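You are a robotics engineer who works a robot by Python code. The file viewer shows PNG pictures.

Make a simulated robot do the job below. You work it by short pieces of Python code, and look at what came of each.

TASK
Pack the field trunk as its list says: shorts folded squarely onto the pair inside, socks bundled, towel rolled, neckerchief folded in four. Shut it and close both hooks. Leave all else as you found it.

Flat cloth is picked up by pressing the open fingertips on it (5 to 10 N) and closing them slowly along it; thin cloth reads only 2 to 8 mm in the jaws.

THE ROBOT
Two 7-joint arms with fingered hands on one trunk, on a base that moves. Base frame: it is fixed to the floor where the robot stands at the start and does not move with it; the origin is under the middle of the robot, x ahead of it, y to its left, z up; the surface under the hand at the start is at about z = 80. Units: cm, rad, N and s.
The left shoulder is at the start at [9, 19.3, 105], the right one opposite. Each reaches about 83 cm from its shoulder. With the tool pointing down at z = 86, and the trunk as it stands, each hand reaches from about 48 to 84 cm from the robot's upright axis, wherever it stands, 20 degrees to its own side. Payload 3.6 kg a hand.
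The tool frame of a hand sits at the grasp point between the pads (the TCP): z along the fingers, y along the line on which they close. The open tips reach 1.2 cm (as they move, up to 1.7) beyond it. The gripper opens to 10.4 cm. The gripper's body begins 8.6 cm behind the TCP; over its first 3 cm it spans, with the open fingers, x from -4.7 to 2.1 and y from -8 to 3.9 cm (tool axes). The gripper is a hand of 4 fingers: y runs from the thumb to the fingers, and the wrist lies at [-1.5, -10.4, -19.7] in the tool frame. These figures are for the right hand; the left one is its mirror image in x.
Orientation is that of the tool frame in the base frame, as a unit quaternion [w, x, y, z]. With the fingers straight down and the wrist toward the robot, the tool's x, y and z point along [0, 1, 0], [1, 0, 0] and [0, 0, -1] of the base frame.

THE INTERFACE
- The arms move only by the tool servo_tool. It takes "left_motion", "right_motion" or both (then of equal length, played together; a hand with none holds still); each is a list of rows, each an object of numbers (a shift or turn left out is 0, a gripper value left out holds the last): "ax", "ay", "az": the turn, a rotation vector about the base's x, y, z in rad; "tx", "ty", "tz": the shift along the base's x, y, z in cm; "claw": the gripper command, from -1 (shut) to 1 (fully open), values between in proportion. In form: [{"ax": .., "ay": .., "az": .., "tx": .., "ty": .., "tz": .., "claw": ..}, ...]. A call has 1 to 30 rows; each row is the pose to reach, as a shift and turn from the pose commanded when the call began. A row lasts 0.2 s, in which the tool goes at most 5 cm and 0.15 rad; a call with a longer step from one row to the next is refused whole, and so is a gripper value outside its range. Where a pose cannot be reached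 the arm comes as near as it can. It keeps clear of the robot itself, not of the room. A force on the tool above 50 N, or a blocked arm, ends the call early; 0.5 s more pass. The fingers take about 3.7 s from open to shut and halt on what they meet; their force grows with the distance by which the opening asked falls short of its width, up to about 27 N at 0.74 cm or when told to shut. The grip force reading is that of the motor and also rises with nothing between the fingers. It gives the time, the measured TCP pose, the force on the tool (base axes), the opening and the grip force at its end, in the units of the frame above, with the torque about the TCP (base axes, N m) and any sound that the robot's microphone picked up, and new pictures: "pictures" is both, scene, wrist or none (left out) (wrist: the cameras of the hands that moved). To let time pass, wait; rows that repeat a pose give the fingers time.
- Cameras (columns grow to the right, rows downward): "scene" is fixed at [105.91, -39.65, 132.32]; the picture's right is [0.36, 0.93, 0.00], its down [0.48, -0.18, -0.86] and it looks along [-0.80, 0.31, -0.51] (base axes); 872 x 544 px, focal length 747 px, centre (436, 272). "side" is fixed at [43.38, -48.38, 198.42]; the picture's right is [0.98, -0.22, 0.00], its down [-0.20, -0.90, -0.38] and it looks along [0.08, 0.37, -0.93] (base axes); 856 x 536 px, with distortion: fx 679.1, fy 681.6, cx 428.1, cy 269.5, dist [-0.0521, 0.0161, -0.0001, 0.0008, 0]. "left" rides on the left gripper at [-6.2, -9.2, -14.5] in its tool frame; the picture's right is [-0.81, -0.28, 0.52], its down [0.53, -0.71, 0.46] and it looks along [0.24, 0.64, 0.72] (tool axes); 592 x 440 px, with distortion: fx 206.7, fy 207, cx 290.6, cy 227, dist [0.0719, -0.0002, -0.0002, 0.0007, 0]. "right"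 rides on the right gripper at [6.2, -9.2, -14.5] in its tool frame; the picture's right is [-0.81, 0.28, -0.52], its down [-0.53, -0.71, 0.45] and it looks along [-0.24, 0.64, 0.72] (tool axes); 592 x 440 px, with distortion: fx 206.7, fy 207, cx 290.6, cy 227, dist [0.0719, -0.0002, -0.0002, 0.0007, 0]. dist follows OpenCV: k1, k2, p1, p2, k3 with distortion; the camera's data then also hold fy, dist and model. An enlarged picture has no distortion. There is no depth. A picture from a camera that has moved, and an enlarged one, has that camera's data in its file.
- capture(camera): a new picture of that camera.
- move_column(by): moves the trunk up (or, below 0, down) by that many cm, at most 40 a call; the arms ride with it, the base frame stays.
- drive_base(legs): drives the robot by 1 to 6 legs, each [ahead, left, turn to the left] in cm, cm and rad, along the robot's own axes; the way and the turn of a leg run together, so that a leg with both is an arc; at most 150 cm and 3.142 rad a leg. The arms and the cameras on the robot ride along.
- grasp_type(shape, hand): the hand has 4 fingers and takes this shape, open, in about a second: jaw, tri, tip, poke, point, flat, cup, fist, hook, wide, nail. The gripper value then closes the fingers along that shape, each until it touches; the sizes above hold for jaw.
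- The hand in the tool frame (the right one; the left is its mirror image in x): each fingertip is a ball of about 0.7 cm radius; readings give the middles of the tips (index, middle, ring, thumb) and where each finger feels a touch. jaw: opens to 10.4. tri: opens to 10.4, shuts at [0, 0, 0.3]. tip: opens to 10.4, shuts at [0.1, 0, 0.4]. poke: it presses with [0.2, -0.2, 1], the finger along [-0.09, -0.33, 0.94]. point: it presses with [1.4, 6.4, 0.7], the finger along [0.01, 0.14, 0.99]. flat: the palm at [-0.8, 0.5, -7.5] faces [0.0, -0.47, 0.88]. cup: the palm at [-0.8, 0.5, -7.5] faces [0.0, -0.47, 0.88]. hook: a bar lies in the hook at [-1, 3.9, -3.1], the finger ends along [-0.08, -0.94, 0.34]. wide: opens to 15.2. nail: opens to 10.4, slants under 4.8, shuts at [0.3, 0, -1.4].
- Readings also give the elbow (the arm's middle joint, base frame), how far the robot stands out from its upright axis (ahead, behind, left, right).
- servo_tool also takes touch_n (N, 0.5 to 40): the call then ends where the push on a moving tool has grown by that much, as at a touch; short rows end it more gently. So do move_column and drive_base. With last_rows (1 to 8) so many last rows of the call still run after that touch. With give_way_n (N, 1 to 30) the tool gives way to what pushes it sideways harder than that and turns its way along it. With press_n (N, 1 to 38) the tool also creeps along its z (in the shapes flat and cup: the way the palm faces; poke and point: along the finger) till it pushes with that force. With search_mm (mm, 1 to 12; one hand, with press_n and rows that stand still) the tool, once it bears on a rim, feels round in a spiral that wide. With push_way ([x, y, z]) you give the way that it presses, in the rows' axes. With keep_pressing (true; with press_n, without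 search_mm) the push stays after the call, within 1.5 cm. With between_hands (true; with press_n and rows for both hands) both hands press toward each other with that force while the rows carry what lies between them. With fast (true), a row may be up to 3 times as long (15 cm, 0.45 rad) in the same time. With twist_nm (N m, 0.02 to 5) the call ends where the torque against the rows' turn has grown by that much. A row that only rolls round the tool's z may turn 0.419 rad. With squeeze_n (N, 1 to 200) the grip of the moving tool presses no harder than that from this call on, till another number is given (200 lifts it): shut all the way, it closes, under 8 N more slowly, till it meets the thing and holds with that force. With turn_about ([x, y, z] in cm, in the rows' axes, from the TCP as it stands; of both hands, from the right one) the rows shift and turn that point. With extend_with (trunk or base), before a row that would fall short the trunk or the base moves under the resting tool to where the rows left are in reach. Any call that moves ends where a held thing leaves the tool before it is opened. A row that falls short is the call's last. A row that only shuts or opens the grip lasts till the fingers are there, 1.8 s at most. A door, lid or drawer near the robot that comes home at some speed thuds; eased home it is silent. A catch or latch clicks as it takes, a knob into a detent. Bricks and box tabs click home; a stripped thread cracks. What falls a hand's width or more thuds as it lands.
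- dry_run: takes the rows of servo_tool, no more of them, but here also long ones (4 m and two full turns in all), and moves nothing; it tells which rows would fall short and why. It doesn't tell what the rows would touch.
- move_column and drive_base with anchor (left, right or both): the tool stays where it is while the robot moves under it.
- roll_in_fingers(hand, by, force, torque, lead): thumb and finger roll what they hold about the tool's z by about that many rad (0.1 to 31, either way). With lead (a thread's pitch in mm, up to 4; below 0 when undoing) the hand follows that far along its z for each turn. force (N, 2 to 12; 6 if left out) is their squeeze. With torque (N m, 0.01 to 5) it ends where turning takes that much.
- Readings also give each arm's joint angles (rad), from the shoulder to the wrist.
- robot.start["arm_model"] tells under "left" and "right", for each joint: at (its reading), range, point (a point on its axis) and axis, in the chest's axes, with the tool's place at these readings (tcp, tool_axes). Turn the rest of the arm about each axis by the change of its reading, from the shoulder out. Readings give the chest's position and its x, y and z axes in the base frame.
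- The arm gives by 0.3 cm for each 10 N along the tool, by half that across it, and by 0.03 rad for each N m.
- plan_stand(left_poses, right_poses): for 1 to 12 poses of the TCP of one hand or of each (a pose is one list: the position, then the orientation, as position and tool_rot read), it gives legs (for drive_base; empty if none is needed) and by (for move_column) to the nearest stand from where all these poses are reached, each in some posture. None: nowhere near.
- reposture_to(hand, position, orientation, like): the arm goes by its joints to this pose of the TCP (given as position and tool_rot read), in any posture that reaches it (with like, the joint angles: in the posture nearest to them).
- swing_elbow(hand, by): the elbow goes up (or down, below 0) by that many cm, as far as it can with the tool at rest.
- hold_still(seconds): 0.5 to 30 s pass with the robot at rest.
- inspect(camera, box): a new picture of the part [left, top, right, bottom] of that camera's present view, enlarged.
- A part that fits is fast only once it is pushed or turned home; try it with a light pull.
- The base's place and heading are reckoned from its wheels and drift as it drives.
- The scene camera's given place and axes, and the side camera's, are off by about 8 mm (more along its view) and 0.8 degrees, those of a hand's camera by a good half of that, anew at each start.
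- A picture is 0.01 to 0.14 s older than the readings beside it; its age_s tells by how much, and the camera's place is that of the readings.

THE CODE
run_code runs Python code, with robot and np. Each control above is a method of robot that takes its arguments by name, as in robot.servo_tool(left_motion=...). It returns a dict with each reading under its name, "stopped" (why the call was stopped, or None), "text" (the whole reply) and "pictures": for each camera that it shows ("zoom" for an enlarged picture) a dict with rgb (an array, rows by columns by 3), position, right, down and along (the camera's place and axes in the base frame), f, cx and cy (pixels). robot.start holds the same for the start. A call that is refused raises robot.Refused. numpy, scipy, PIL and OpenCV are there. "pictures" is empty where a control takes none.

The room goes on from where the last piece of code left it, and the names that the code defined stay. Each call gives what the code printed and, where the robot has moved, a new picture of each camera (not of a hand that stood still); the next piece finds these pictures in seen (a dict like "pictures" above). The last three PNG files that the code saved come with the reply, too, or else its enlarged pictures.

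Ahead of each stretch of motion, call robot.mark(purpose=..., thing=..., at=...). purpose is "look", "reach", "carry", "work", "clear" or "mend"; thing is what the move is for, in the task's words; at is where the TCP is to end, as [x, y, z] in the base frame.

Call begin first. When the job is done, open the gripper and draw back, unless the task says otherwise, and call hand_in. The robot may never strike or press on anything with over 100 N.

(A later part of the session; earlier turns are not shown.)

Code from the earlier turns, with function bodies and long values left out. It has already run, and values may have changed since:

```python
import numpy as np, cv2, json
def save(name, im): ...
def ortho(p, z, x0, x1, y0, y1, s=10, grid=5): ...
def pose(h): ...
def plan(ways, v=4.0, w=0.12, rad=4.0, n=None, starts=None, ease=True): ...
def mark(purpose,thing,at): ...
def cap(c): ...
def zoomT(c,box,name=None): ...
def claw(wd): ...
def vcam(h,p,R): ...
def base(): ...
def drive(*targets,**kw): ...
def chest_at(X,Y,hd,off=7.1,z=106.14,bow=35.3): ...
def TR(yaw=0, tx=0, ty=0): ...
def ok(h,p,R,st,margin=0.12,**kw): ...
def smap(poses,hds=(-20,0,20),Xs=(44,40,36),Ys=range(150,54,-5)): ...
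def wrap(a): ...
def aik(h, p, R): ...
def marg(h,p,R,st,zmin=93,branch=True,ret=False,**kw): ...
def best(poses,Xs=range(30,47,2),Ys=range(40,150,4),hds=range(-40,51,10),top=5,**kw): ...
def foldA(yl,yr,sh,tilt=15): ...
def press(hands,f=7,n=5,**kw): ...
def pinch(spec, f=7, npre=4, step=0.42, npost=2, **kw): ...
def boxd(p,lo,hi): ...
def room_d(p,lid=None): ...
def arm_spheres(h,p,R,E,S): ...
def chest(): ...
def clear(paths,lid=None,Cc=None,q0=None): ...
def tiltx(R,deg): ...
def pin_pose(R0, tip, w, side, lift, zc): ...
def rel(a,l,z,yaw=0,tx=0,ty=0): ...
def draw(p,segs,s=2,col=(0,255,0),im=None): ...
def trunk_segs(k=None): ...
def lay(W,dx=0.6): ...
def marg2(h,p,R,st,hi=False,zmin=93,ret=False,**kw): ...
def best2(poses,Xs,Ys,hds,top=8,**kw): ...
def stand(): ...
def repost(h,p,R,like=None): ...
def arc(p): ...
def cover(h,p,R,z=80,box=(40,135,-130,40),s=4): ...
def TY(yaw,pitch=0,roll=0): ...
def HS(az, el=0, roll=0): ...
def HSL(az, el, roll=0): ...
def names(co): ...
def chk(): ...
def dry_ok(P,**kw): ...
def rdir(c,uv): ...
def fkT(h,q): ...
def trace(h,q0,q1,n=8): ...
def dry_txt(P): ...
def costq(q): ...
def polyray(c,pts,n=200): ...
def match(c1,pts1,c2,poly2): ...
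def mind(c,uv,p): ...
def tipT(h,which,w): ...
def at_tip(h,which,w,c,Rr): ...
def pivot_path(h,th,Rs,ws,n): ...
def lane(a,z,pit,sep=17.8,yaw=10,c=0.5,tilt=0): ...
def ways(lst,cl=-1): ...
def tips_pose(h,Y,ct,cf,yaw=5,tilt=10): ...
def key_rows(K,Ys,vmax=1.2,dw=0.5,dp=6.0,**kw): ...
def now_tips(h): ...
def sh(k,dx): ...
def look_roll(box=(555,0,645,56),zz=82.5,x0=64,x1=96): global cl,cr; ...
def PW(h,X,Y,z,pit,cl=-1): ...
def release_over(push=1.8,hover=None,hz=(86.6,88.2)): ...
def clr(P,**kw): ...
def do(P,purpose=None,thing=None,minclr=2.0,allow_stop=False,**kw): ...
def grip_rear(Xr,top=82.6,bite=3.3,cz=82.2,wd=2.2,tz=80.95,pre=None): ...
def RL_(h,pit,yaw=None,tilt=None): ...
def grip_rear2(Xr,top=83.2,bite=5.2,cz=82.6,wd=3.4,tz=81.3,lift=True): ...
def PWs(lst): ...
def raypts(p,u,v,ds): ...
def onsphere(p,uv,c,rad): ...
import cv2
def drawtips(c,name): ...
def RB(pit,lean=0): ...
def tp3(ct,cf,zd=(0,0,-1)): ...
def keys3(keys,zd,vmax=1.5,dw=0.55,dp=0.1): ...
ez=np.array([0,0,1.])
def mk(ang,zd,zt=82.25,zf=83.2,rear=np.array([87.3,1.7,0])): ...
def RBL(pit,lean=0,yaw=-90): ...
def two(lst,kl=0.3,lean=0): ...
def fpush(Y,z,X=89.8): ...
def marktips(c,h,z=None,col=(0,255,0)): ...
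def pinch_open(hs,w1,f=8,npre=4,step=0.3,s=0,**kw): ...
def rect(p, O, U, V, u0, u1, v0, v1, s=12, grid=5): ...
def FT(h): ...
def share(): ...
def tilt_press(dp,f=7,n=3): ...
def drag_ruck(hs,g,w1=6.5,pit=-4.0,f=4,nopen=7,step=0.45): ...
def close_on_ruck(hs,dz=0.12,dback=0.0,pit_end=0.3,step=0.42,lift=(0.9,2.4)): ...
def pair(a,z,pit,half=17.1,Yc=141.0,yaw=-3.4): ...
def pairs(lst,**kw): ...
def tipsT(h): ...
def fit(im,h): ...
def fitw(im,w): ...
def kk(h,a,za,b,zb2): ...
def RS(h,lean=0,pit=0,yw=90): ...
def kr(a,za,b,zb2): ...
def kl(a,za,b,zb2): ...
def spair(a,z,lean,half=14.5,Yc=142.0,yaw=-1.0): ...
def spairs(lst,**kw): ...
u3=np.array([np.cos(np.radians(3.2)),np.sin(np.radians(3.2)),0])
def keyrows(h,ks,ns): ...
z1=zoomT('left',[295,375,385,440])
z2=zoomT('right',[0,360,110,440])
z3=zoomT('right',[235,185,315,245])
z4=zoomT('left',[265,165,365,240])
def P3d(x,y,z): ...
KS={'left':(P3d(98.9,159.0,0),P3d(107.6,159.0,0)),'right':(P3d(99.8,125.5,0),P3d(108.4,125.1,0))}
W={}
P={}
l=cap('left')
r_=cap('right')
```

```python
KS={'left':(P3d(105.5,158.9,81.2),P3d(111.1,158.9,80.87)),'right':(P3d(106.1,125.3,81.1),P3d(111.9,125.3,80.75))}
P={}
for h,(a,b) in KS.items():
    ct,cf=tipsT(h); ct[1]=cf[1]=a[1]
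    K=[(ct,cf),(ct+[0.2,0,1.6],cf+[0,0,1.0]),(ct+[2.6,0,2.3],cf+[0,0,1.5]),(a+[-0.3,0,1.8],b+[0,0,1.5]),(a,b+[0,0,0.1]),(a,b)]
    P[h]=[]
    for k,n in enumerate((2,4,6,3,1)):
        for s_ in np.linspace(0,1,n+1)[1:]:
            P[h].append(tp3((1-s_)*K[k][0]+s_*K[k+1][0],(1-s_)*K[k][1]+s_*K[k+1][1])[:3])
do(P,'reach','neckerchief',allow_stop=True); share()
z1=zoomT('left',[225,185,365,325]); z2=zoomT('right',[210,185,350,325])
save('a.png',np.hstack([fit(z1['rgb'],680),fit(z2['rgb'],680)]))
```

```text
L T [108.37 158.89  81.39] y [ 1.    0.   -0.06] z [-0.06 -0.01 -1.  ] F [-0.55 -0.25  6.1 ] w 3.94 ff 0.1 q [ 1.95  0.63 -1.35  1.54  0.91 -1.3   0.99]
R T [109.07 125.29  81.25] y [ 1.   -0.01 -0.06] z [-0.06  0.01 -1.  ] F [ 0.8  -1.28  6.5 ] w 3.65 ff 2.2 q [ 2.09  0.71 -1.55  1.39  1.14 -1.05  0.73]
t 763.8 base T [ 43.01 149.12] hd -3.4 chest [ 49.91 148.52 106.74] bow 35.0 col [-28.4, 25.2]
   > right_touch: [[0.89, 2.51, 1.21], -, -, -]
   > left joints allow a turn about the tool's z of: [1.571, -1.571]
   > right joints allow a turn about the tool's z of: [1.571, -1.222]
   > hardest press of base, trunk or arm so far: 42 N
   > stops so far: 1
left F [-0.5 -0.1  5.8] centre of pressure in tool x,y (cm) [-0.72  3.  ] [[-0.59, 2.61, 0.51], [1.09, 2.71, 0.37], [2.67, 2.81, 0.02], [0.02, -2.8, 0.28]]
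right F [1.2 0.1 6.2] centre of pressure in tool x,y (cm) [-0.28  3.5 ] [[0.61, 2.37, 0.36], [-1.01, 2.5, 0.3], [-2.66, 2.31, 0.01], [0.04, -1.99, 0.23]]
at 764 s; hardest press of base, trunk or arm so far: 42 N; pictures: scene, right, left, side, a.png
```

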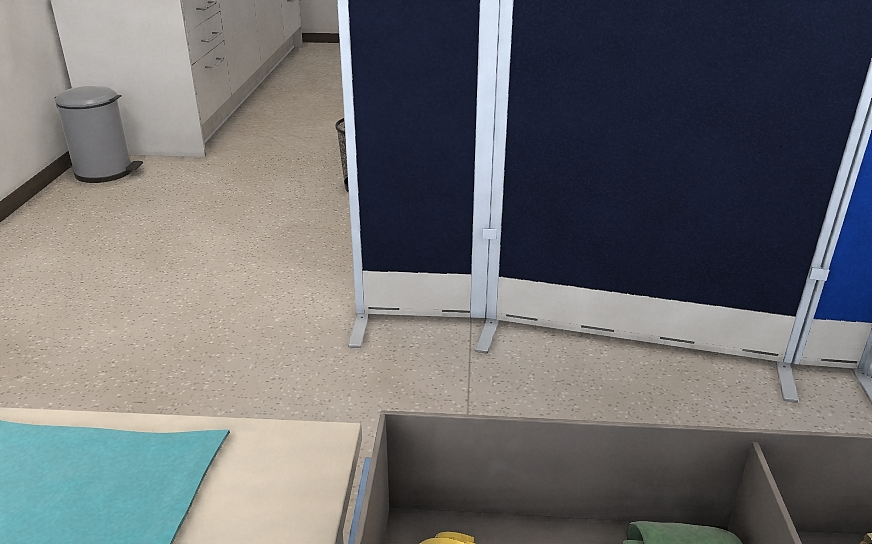

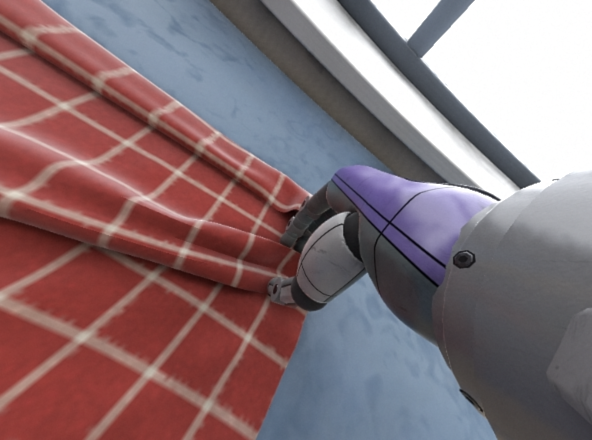

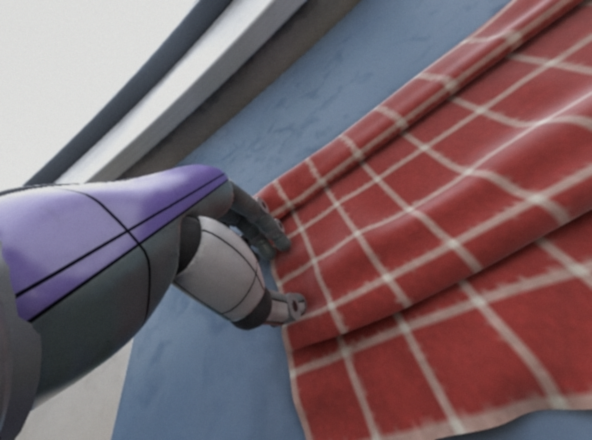

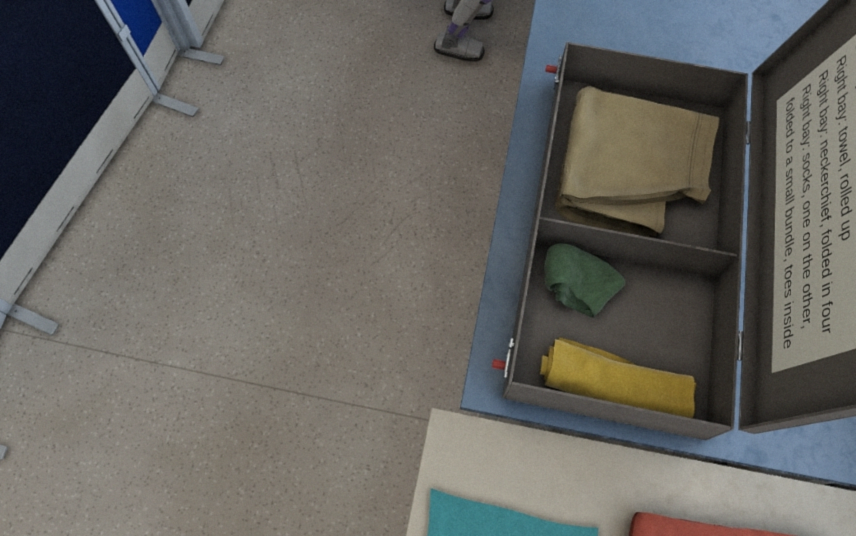

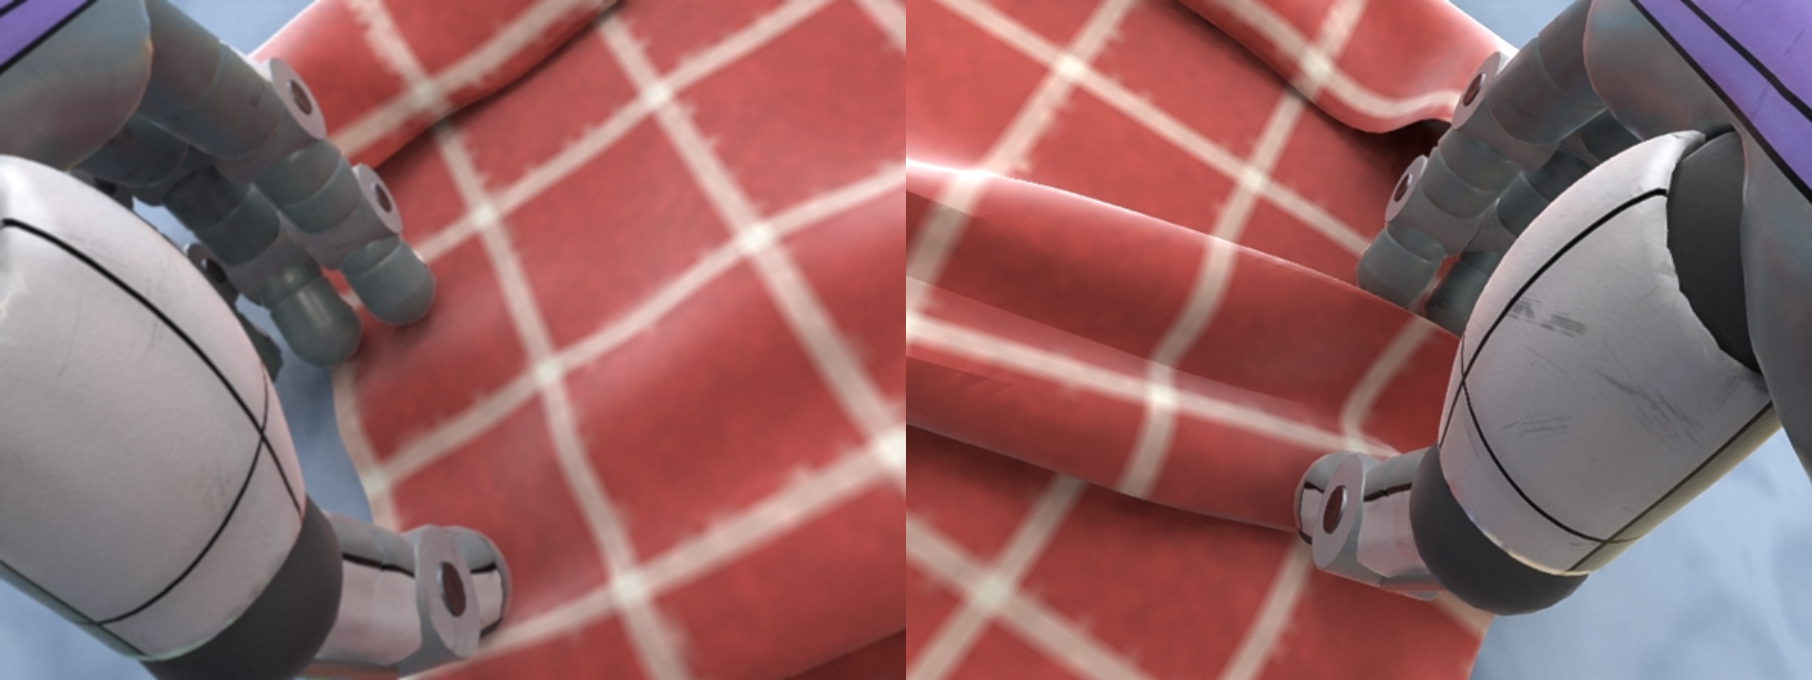

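```python
u3=np.array([1.,0,0])
print(tipsT('left'),tipsT('right'))
P={'right':keyrows('right',[(106.3,82.7,111.1,80.85),(107.2,82.8,111.2,81.2),(108.2,82.3,111.5,81.35),(108.4,81.7,111.5,81.35)],(3,2,3,2)),
   'left':keyrows('left',[(105.5,81.15,110.5,80.9),(105.5,81.15,109.9,80.9),(105.5,81.15,109.3,80.92),(105.6,81.2,109.1,81.0)],(3,2,3,2))}
do(P,'work','neckerchief',squeeze_n=10,allow_stop=True); share()
z1=zoomT('left',[235,195,355,315]); z2=zoomT('right',[215,195,335,315])
save('a.png',np.hstack([fit(z1['rgb'],680),fit(z2['rgb'],680)]))
```

```text
(array([105.56, 158.9 ,  81.28]), array([111.  , 159.14,  80.78])) (array([107.07, 125.34,  81.14]), array([111.48, 125.08,  80.77]))
STOPPED: stopped in row 10 (right hand): the held thing left the tool; the commanded pose is now the measured one
L T [107.41 158.84  81.42] y [ 1.   -0.   -0.06] z [-0.06 -0.   -1.  ] F [-0.14 -0.17  0.8 ] w 1.92 ff 0.1 q [ 1.96  0.65 -1.38  1.59  0.9  -1.31  1.03]
R T [109.89 125.22  81.43] y [ 0.99  0.   -0.13] z [-0.13 -0.01 -0.99] F [-0.63 -1.27  0.1 ] w 1.63 ff 0.0 q [ 2.12  0.65 -1.57  1.26  1.23 -1.09  0.63]
t 767.4 base T [ 43.01 149.12] hd -3.4 chest [ 49.98 148.51 106.72] bow 35.0 col [-28.4, 25.2]
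   > left joints allow a turn about the tool's z of: [1.745, -1.745]
   > right joints allow a turn about the tool's z of: [1.396, -1.047]
   > hardest press of base, trunk or arm so far: 42 N
   > stops so far: 1
   > stopped in row 10 (right hand): the held thing left the tool; the commanded pose is now the measured one
left F [-0.1 -0.   0.5] centre of pressure in tool x,y (cm) [-5.12 -2.02] [[-0.59, 1.78, 0.45], [1.13, 1.75, 0.34], [2.72, 1.87, -0.01], [0.04, -1.84, 0.3]]
right F [-0.3  0.1 -0.2] centre of pressure in tool x,y (cm) [ -3.2  -23.11] [[0.63, 1.53, 0.45], [-1.05, 1.49, 0.45], [-2.69, 1.57, 0.03], [-0.04, -1.55, 0.35]]
at 767 s; hardest press of base, trunk or arm so far: 42 N; pictures: scene, right, left, side, a.png
```

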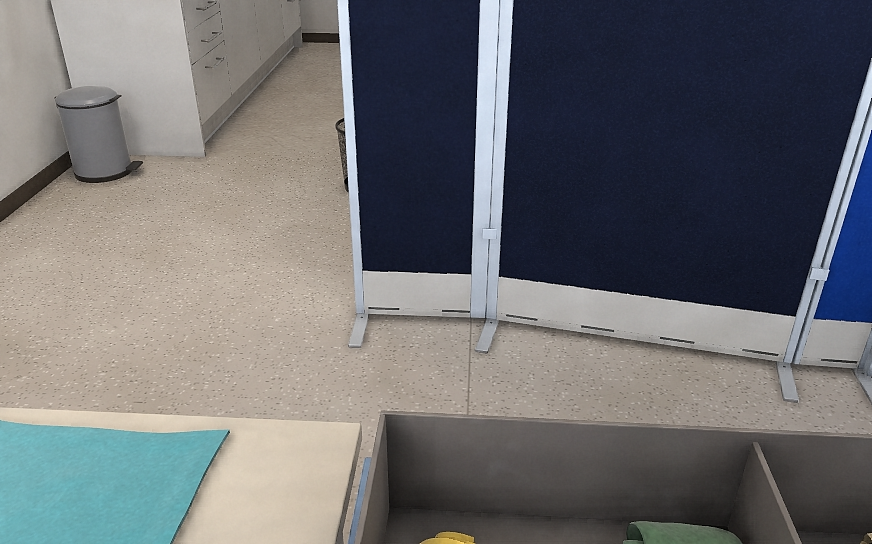

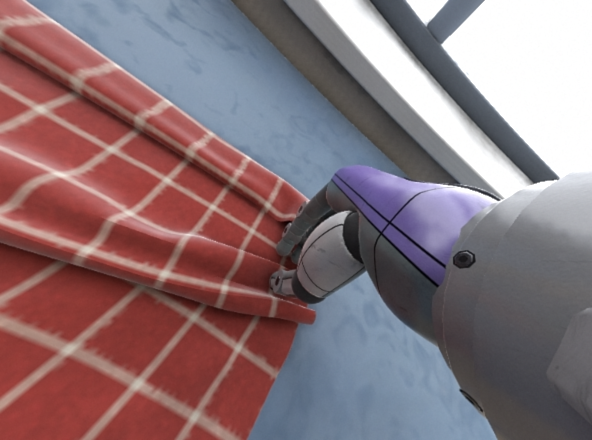

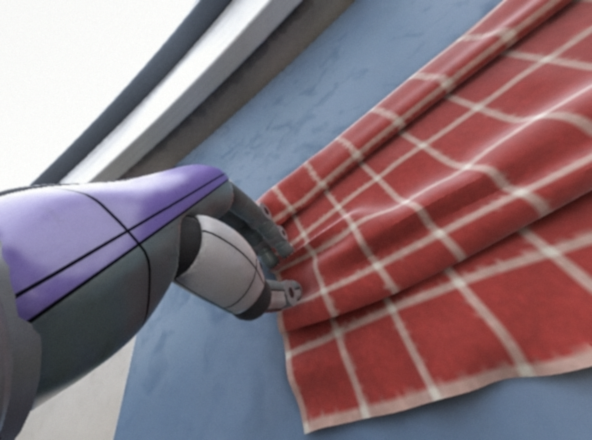

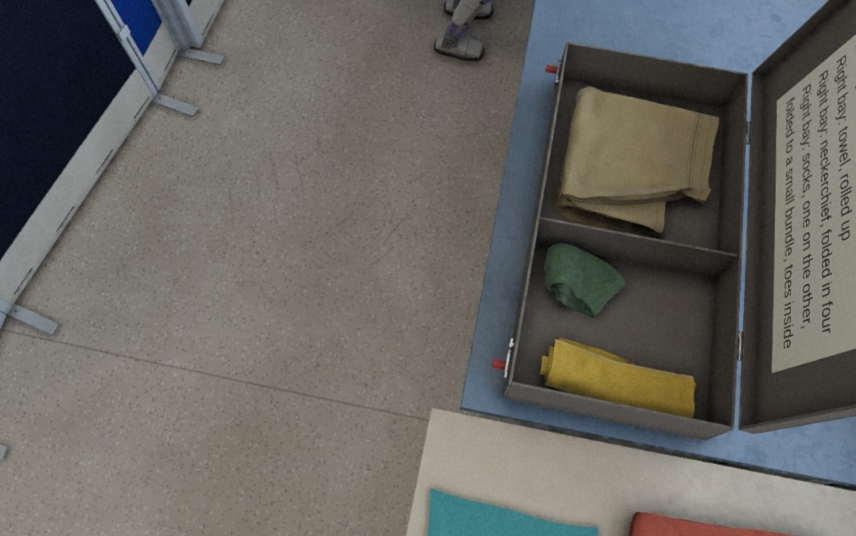

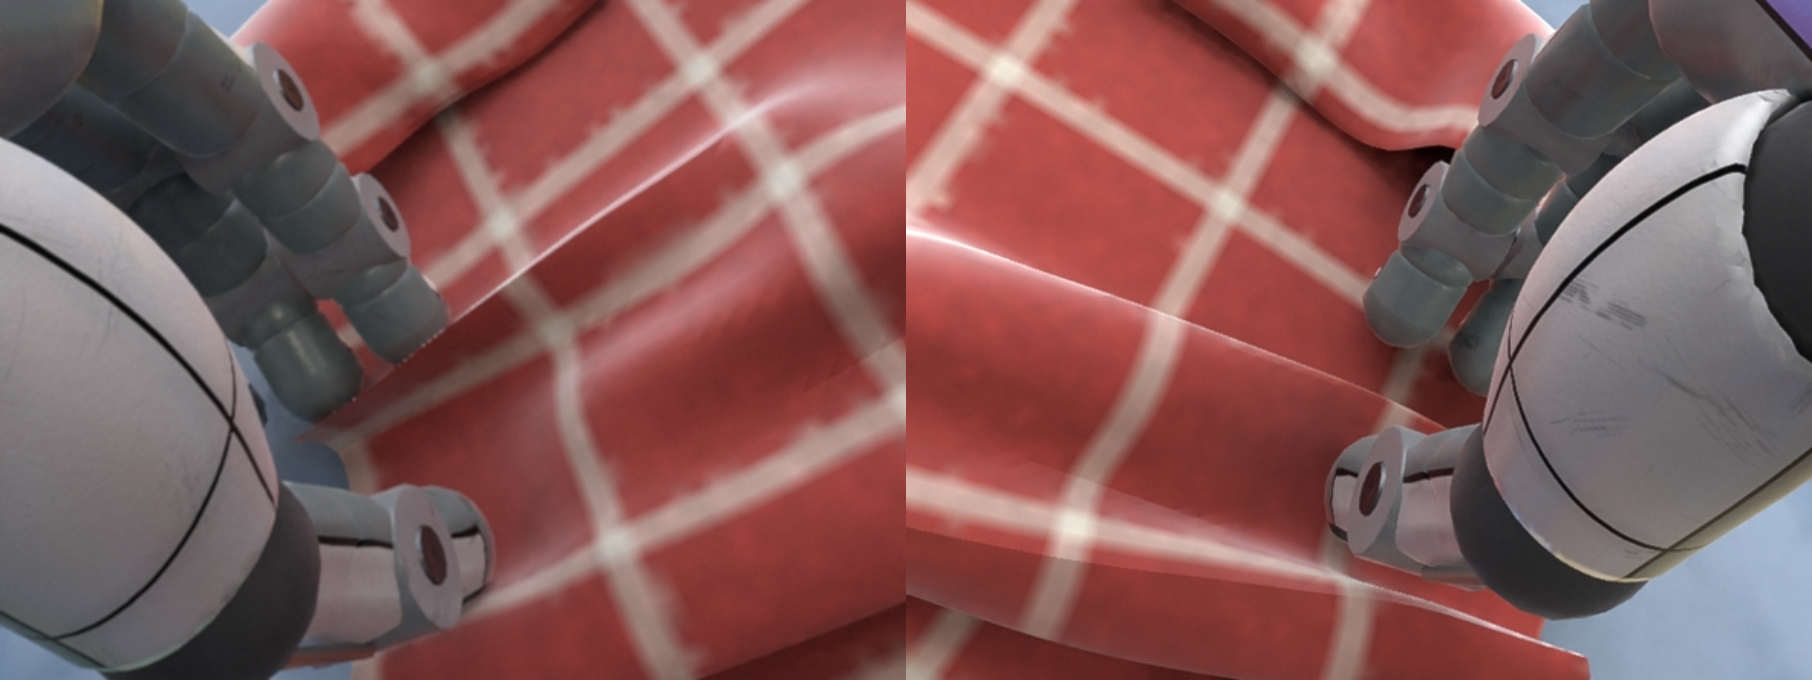

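```python
print(tipsT('left'),tipsT('right'))
P={'left':keyrows('left',[(105.55,81.17,109.2,80.86),(105.55,81.17,111.1,80.86),(105.55,81.2,111.0,81.6),(105.55,81.2,110.0,81.6),(105.55,81.17,109.9,80.86),(105.55,81.17,108.3,80.88)],(1,4,2,2,2,4))}
do(P,'mend','neckerchief',squeeze_n=10,allow_stop=True); share()
z1=zoomT('left',[235,195,355,315]); z2=zoomT('right',[215,195,335,315])
save('a.png',np.hstack([fit(z1['rgb'],680),fit(z2['rgb'],680)]))
```

```text
(array([105.55, 158.88,  81.23]), array([109.15, 159.11,  80.92])) (array([108.3 , 125.17,  81.28]), array([111.33, 125.01,  80.79]))
STOPPED: stopped in row 15 (left hand): the held thing left the tool; the commanded pose is now the measured one
L T [107.07 158.86  81.33] y [ 0.99  0.   -0.1 ] z [-0.1   0.   -0.99] F [0.1  0.26 1.3 ] w 1.56 ff 6.6 q [ 1.96  0.63 -1.35  1.57  0.94 -1.35  1.  ]
R T [109.9  125.22  81.43] y [ 0.99  0.   -0.13] z [-0.13 -0.01 -0.99] F [-0.44 -0.97  0.1 ] w 1.63 ff 0.0 q [ 2.12  0.65 -1.57  1.26  1.23 -1.09  0.63]
t 770.7 base T [ 43.01 149.12] hd -3.4 chest [ 49.98 148.51 106.73] bow 35.0 col [-28.4, 25.2]
   > left joints allow a turn about the tool's z of: [1.745, -1.745]
   > hardest press of base, trunk or arm so far: 42 N
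   > stops so far: 1
   > stopped in row 15 (left hand): the held thing left the tool; the commanded pose is now the measured one
left F [0.1 0.4 1. ] centre of pressure in tool x,y (cm) [-6.91 -4.28] [[-0.58, 1.29, 0.29], [1.06, 1.41, 0.26], [2.72, 1.46, -0.02], [-0.07, -1.32, 0.15]]
right F [-0.1  0.4 -0.2] centre of pressure in tool x,y (cm) [ 21.38 -16.28] [[0.63, 1.53, 0.45], [-1.05, 1.49, 0.45], [-2.69, 1.57, 0.03], [-0.04, -1.55, 0.35]]
at 771 s; hardest press of base, trunk or arm so far: 42 N; pictures: scene, left, side, a.png
```

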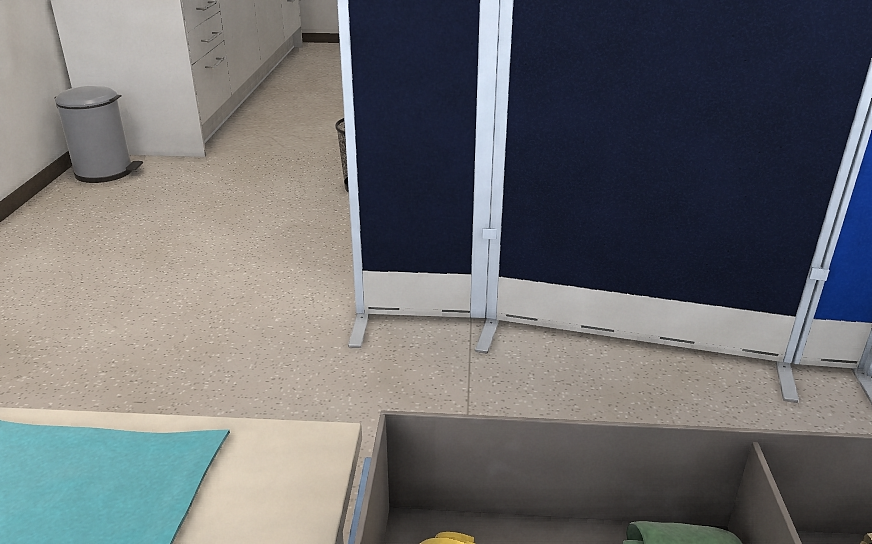

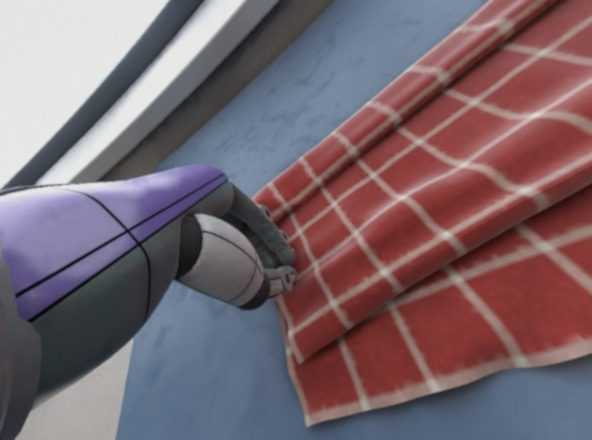

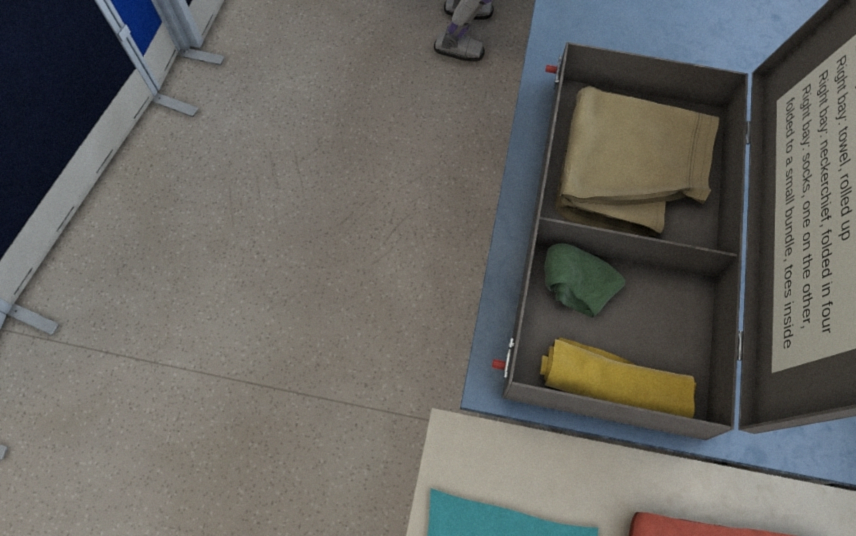

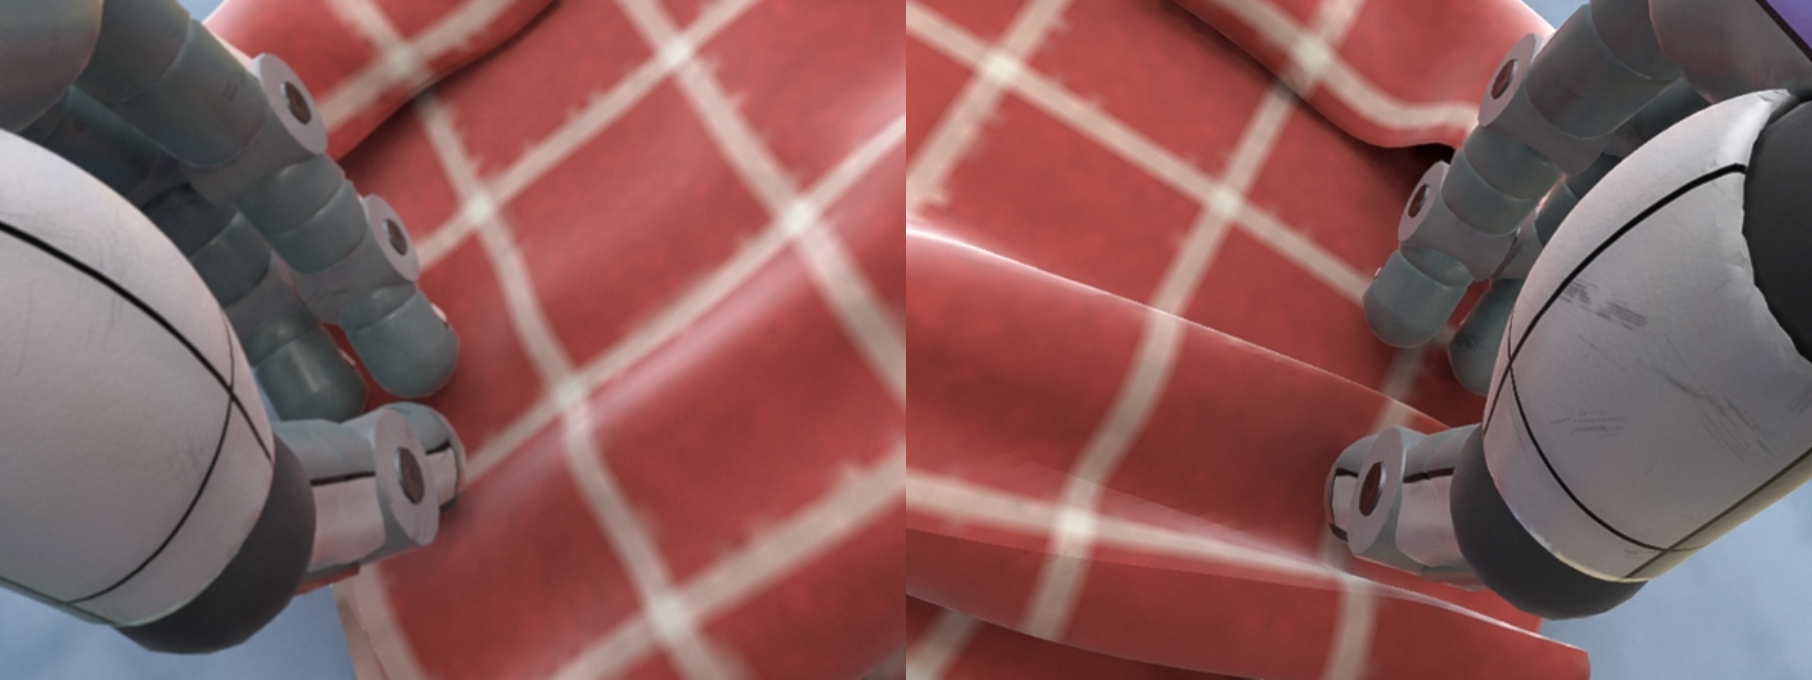

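```python
l=cap('left'); l['rgb']=marktips(l,'left')
save('b.png',ortho(l,80.3,92,120,140,168,s=28,grid=2)); print(tipsT('left'),l['position'])
```

```text
(array([105.74, 158.79,  81.32]), array([108.38, 159.1 ,  80.92])) [ 99.55 152.62  96.66]
at 771 s; hardest press of base, trunk or arm so far: 42 N; pictures: b.png
```

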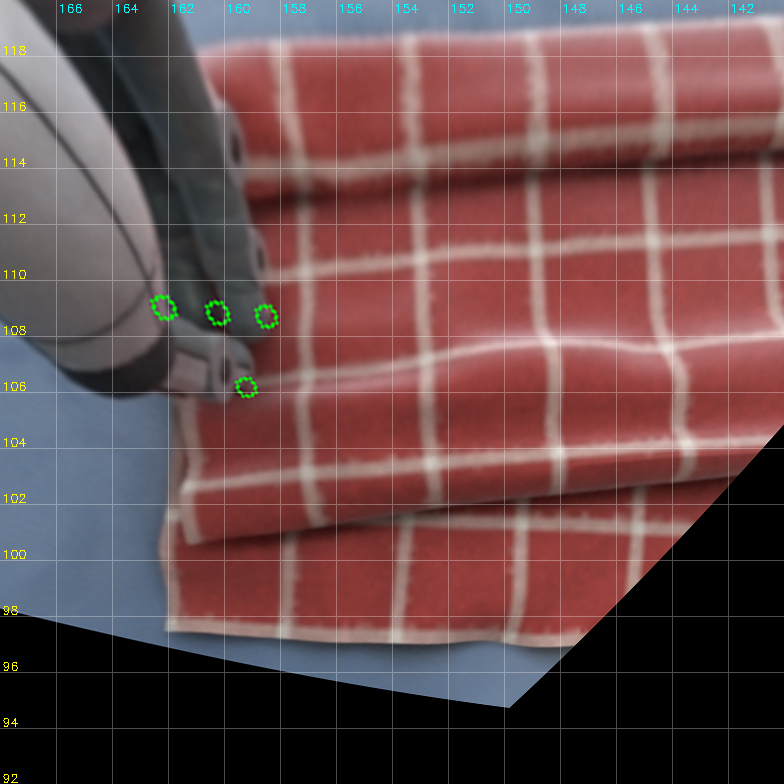

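```python
P={'left':keyrows('left',[(105.2,82.3,108.4,80.95),(100.1,82.4,108.4,80.92),(99.8,80.78,108.4,80.86),(99.8,80.72,111.6,80.84),
   (100.0,82.4,111.5,81.8),(105.6,82.9,111.0,82.3),(105.9,80.85,110.95,80.88)],(2,8,3,7,2,10,3))}
print(len(P['left']))
do(P,'mend','neckerchief',squeeze_n=10,allow_stop=True); share()
l=cap('left'); l['rgb']=marktips(l,'left')
z1=zoomT('left',[235,195,355,315])
save('b.png',np.hstack([ortho(l,80.3,94,120,142,168,s=26,grid=2),fit(z1['rgb'],676)])); print(tipsT('left'),l['position'])
```

```text
35
Traceback (most recent call last):
  File "code313", line 4, in <module>
    do(P,'mend','neckerchief',squeeze_n=10,allow_stop=True); share()
    ~~^^^^^^^^^^^^^^^^^^^^^^^^^^^^^^^^^^^^^^^^^^^^^^^^^^^^^
  File "code177", line 20, in do
    out=run(P,**kw)
  File "code8", line 77, in run
    r=upd(robot.servo_tool(**{h+'_motion':rows_from(h,[p[i] for i in ii],st[h]) for h,p in paths.items()},**kw))
          ~~~~~~~~~~~~~~~~^^^^^^^^^^^^^^^^^^^^^^^^^^^^^^^^^^^^^^^^^^^^^^^^^^^^^^^^^^^^^^^^^^^^^^^^^^^^^^^^^^^^^
Refused: row 1 steps farther than a row can; nothing moved
at 771 s; hardest press of base, trunk or arm so far: 42 N; pictures: scene, side
```

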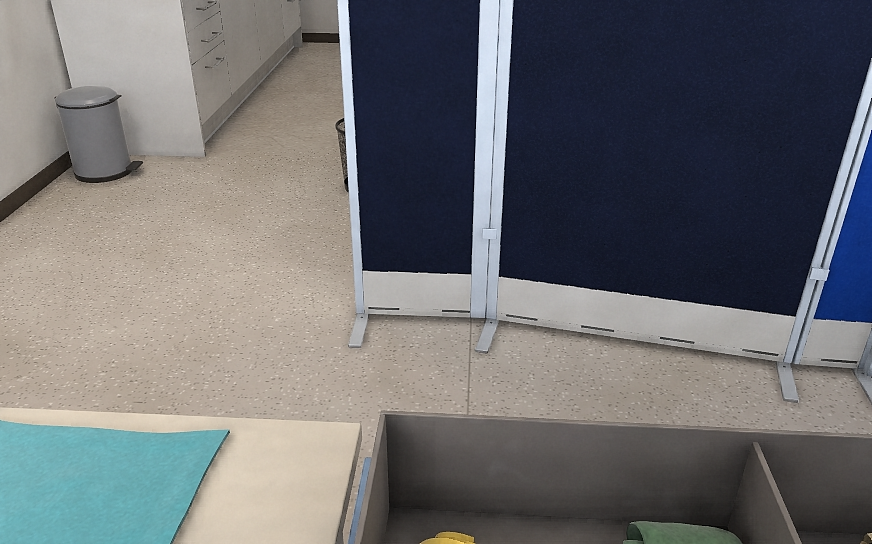

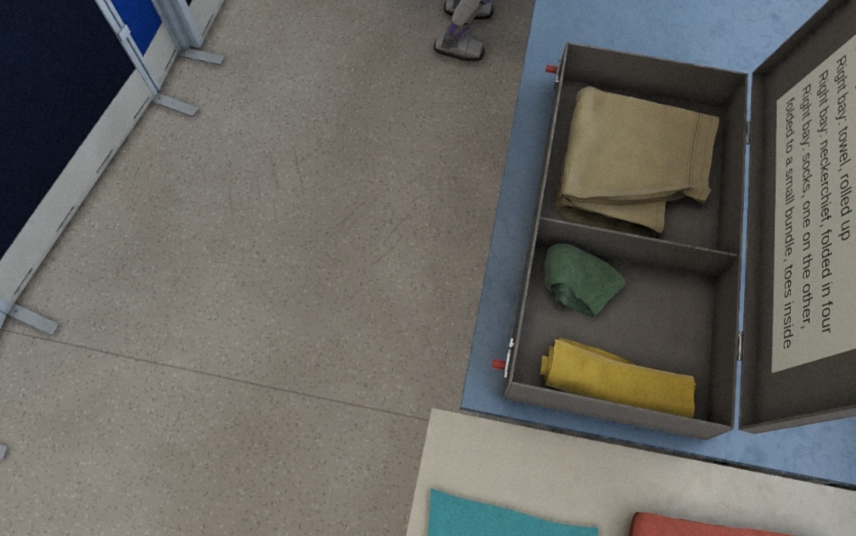

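```python
P={'left':keyrows('left',[(105.1,82.4,108.5,81.9),(100.1,82.4,108.4,81.8),(99.8,80.78,108.3,80.86),(99.8,80.72,111.6,80.84),
   (100.0,82.4,111.5,81.9),(105.6,82.9,111.0,82.4),(105.9,80.85,110.95,80.88)],(2,8,3,7,2,10,3))}
do(P,'mend','neckerchief',squeeze_n=10,allow_stop=True); share()
l=cap('left'); l['rgb']=marktips(l,'left')
z1=zoomT('left',[235,195,355,315])
save('b.png',np.hstack([ortho(l,80.3,94,120,142,168,s=26,grid=2),fit(z1['rgb'],676)])); print(tipsT('left'),l['position'])
```

```text
L T [108.41 158.82  81.29] y [ 1.   -0.    0.01] z [ 0.01  0.   -1.  ] F [ 0.71 -0.12  1.4 ] w 3.6 ff 0.0 q [ 1.93  0.65 -1.35  1.61  0.82 -1.29  1.05]
R T [109.9  125.22  81.43] y [ 0.99  0.   -0.13] z [-0.13 -0.01 -0.99] F [-0.45 -1.19 -0.2 ] w 1.63 ff 0.0 q [ 2.12  0.65 -1.57  1.26  1.23 -1.09  0.63]
t 779.4 base T [ 43.01 149.12] hd -3.4 chest [ 50.   148.52 106.68] bow 35.0 col [-28.4, 25.2]
   > left joints allow a turn about the tool's z of: [1.745, -1.745]
   > hardest press of base, trunk or arm so far: 42 N
   > stops so far: 1
left F [0.8 0.  1.1] centre of pressure in tool x,y (cm) [-2.14 -9.06] [[-0.61, 2.32, 0.28], [1.07, 2.51, 0.42], [2.86, 2.43, -0.01], [0.0, -2.43, 0.24]]
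right F [-0.1  0.2 -0.5] centre of pressure in tool x,y (cm) [ 1.94 -7.79] [[0.63, 1.53, 0.45], [-1.05, 1.49, 0.45], [-2.69, 1.57, 0.03], [-0.04, -1.55, 0.35]]
(array([105.98, 158.83,  81.03]), array([110.83, 159.05,  80.96])) [ 99.21 152.62  95.71]
at 780 s; hardest press of base, trunk or arm so far: 42 N; pictures: scene, left, side, b.png
```

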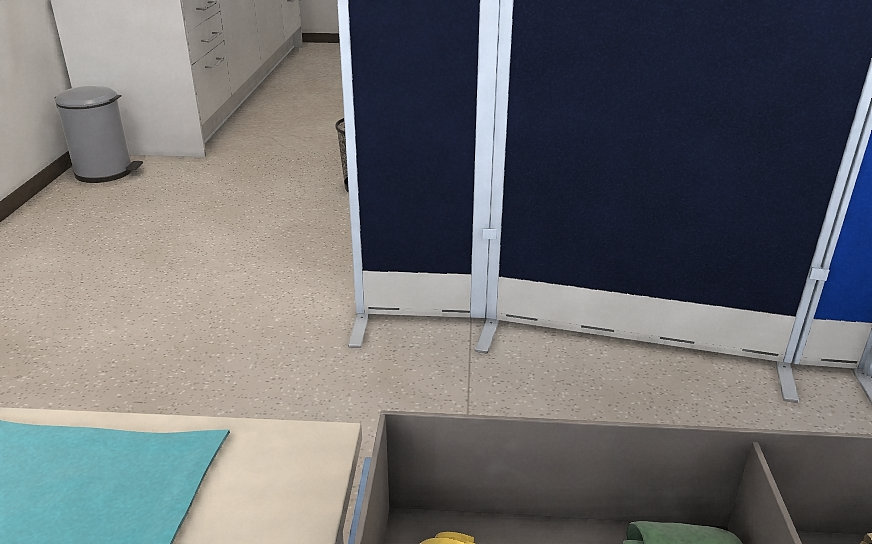

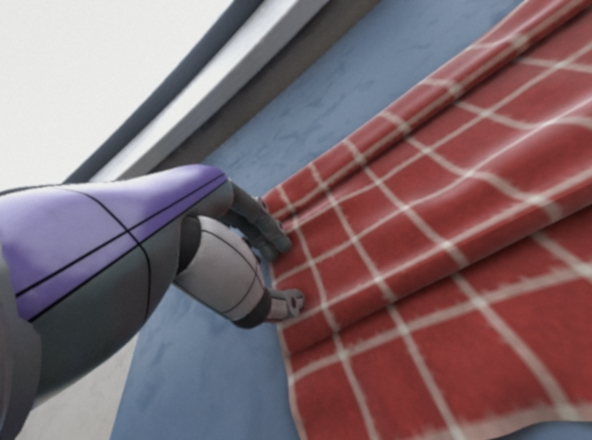

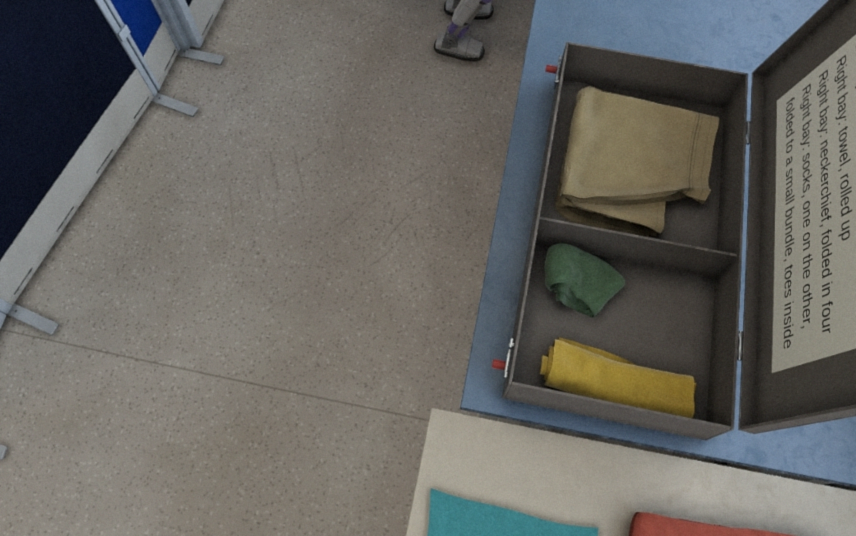

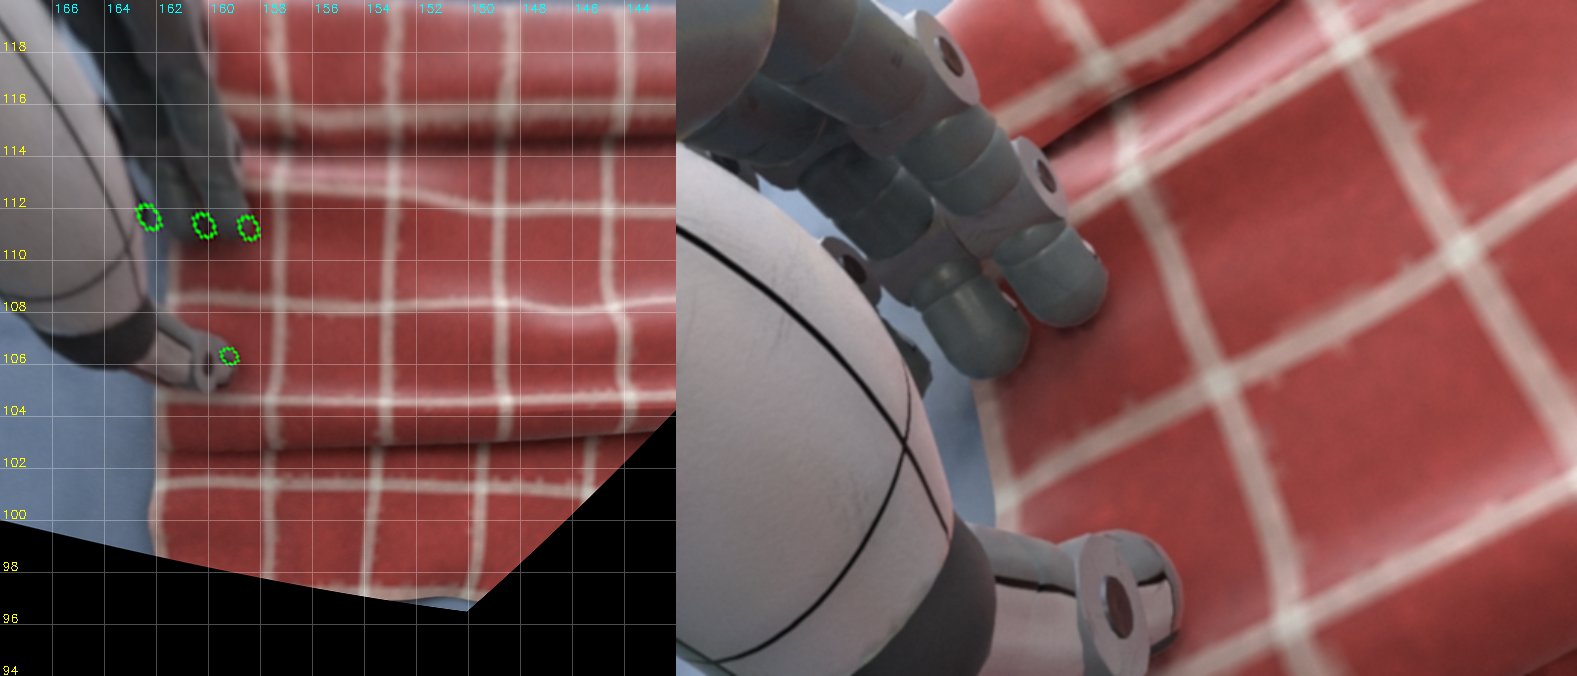

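```python
print(tipsT('right'))
P={'left':keyrows('left',[(105.95,80.72,110.8,80.82),(105.95,80.72,108.6,80.84)],(2,6)),
   'right':keyrows('right',[(108.3,81.15,111.3,80.78),(108.3,81.1,110.8,80.8)],(2,6))}
do(P,'work','neckerchief',squeeze_n=10,allow_stop=True); share()
z1=zoomT('left',[235,195,355,315]); z2=zoomT('right',[215,195,335,315])
save('a.png',np.hstack([fit(z1['rgb'],680),fit(z2['rgb'],680)]))
```

```text
(array([108.31, 125.18,  81.28]), array([111.34, 125.01,  80.79]))
L T [107.36 158.85  81.06] y [ 1.   -0.    0.05] z [ 0.05  0.   -1.  ] F [ 0.89 -0.26  1.7 ] w 1.56 ff 9.6 q [ 1.91  0.69 -1.36  1.69  0.75 -1.29  1.1 ]
R T [109.59 125.21  81.31] y [ 0.99  0.   -0.12] z [-0.12 -0.   -0.99] F [-0.08 -0.8   1.2 ] w 1.15 ff 0.1 q [ 2.12  0.66 -1.57  1.29  1.22 -1.09  0.65]
t 781.7 base T [ 43.01 149.12] hd -3.4 chest [ 49.99 148.52 106.68] bow 35.0 col [-28.4, 25.2]
   > left joints allow a turn about the tool's z of: [2.094, -1.92]
   > right joints allow a turn about the tool's z of: [1.396, -1.047]
   > hardest press of base, trunk or arm so far: 42 N
   > stops so far: 1
left F [ 0.9 -0.1  1.4] centre of pressure in tool x,y (cm) [-2.27 -3.05] [[-0.53, 1.02, 0.18], [1.03, 1.07, 0.15], [2.74, 0.94, 0.05], [-0.09, -0.5, -0.1]]
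right F [0.3 0.6 0.9] centre of pressure in tool x,y (cm) [-4.66  1.24] [[0.61, 1.22, 0.49], [-1.06, 1.2, 0.48], [-2.58, 1.19, -0.03], [0.06, -1.29, 0.25]]
at 782 s; hardest press of base, trunk or arm so far: 42 N; pictures: scene, right, left, side, a.png
```

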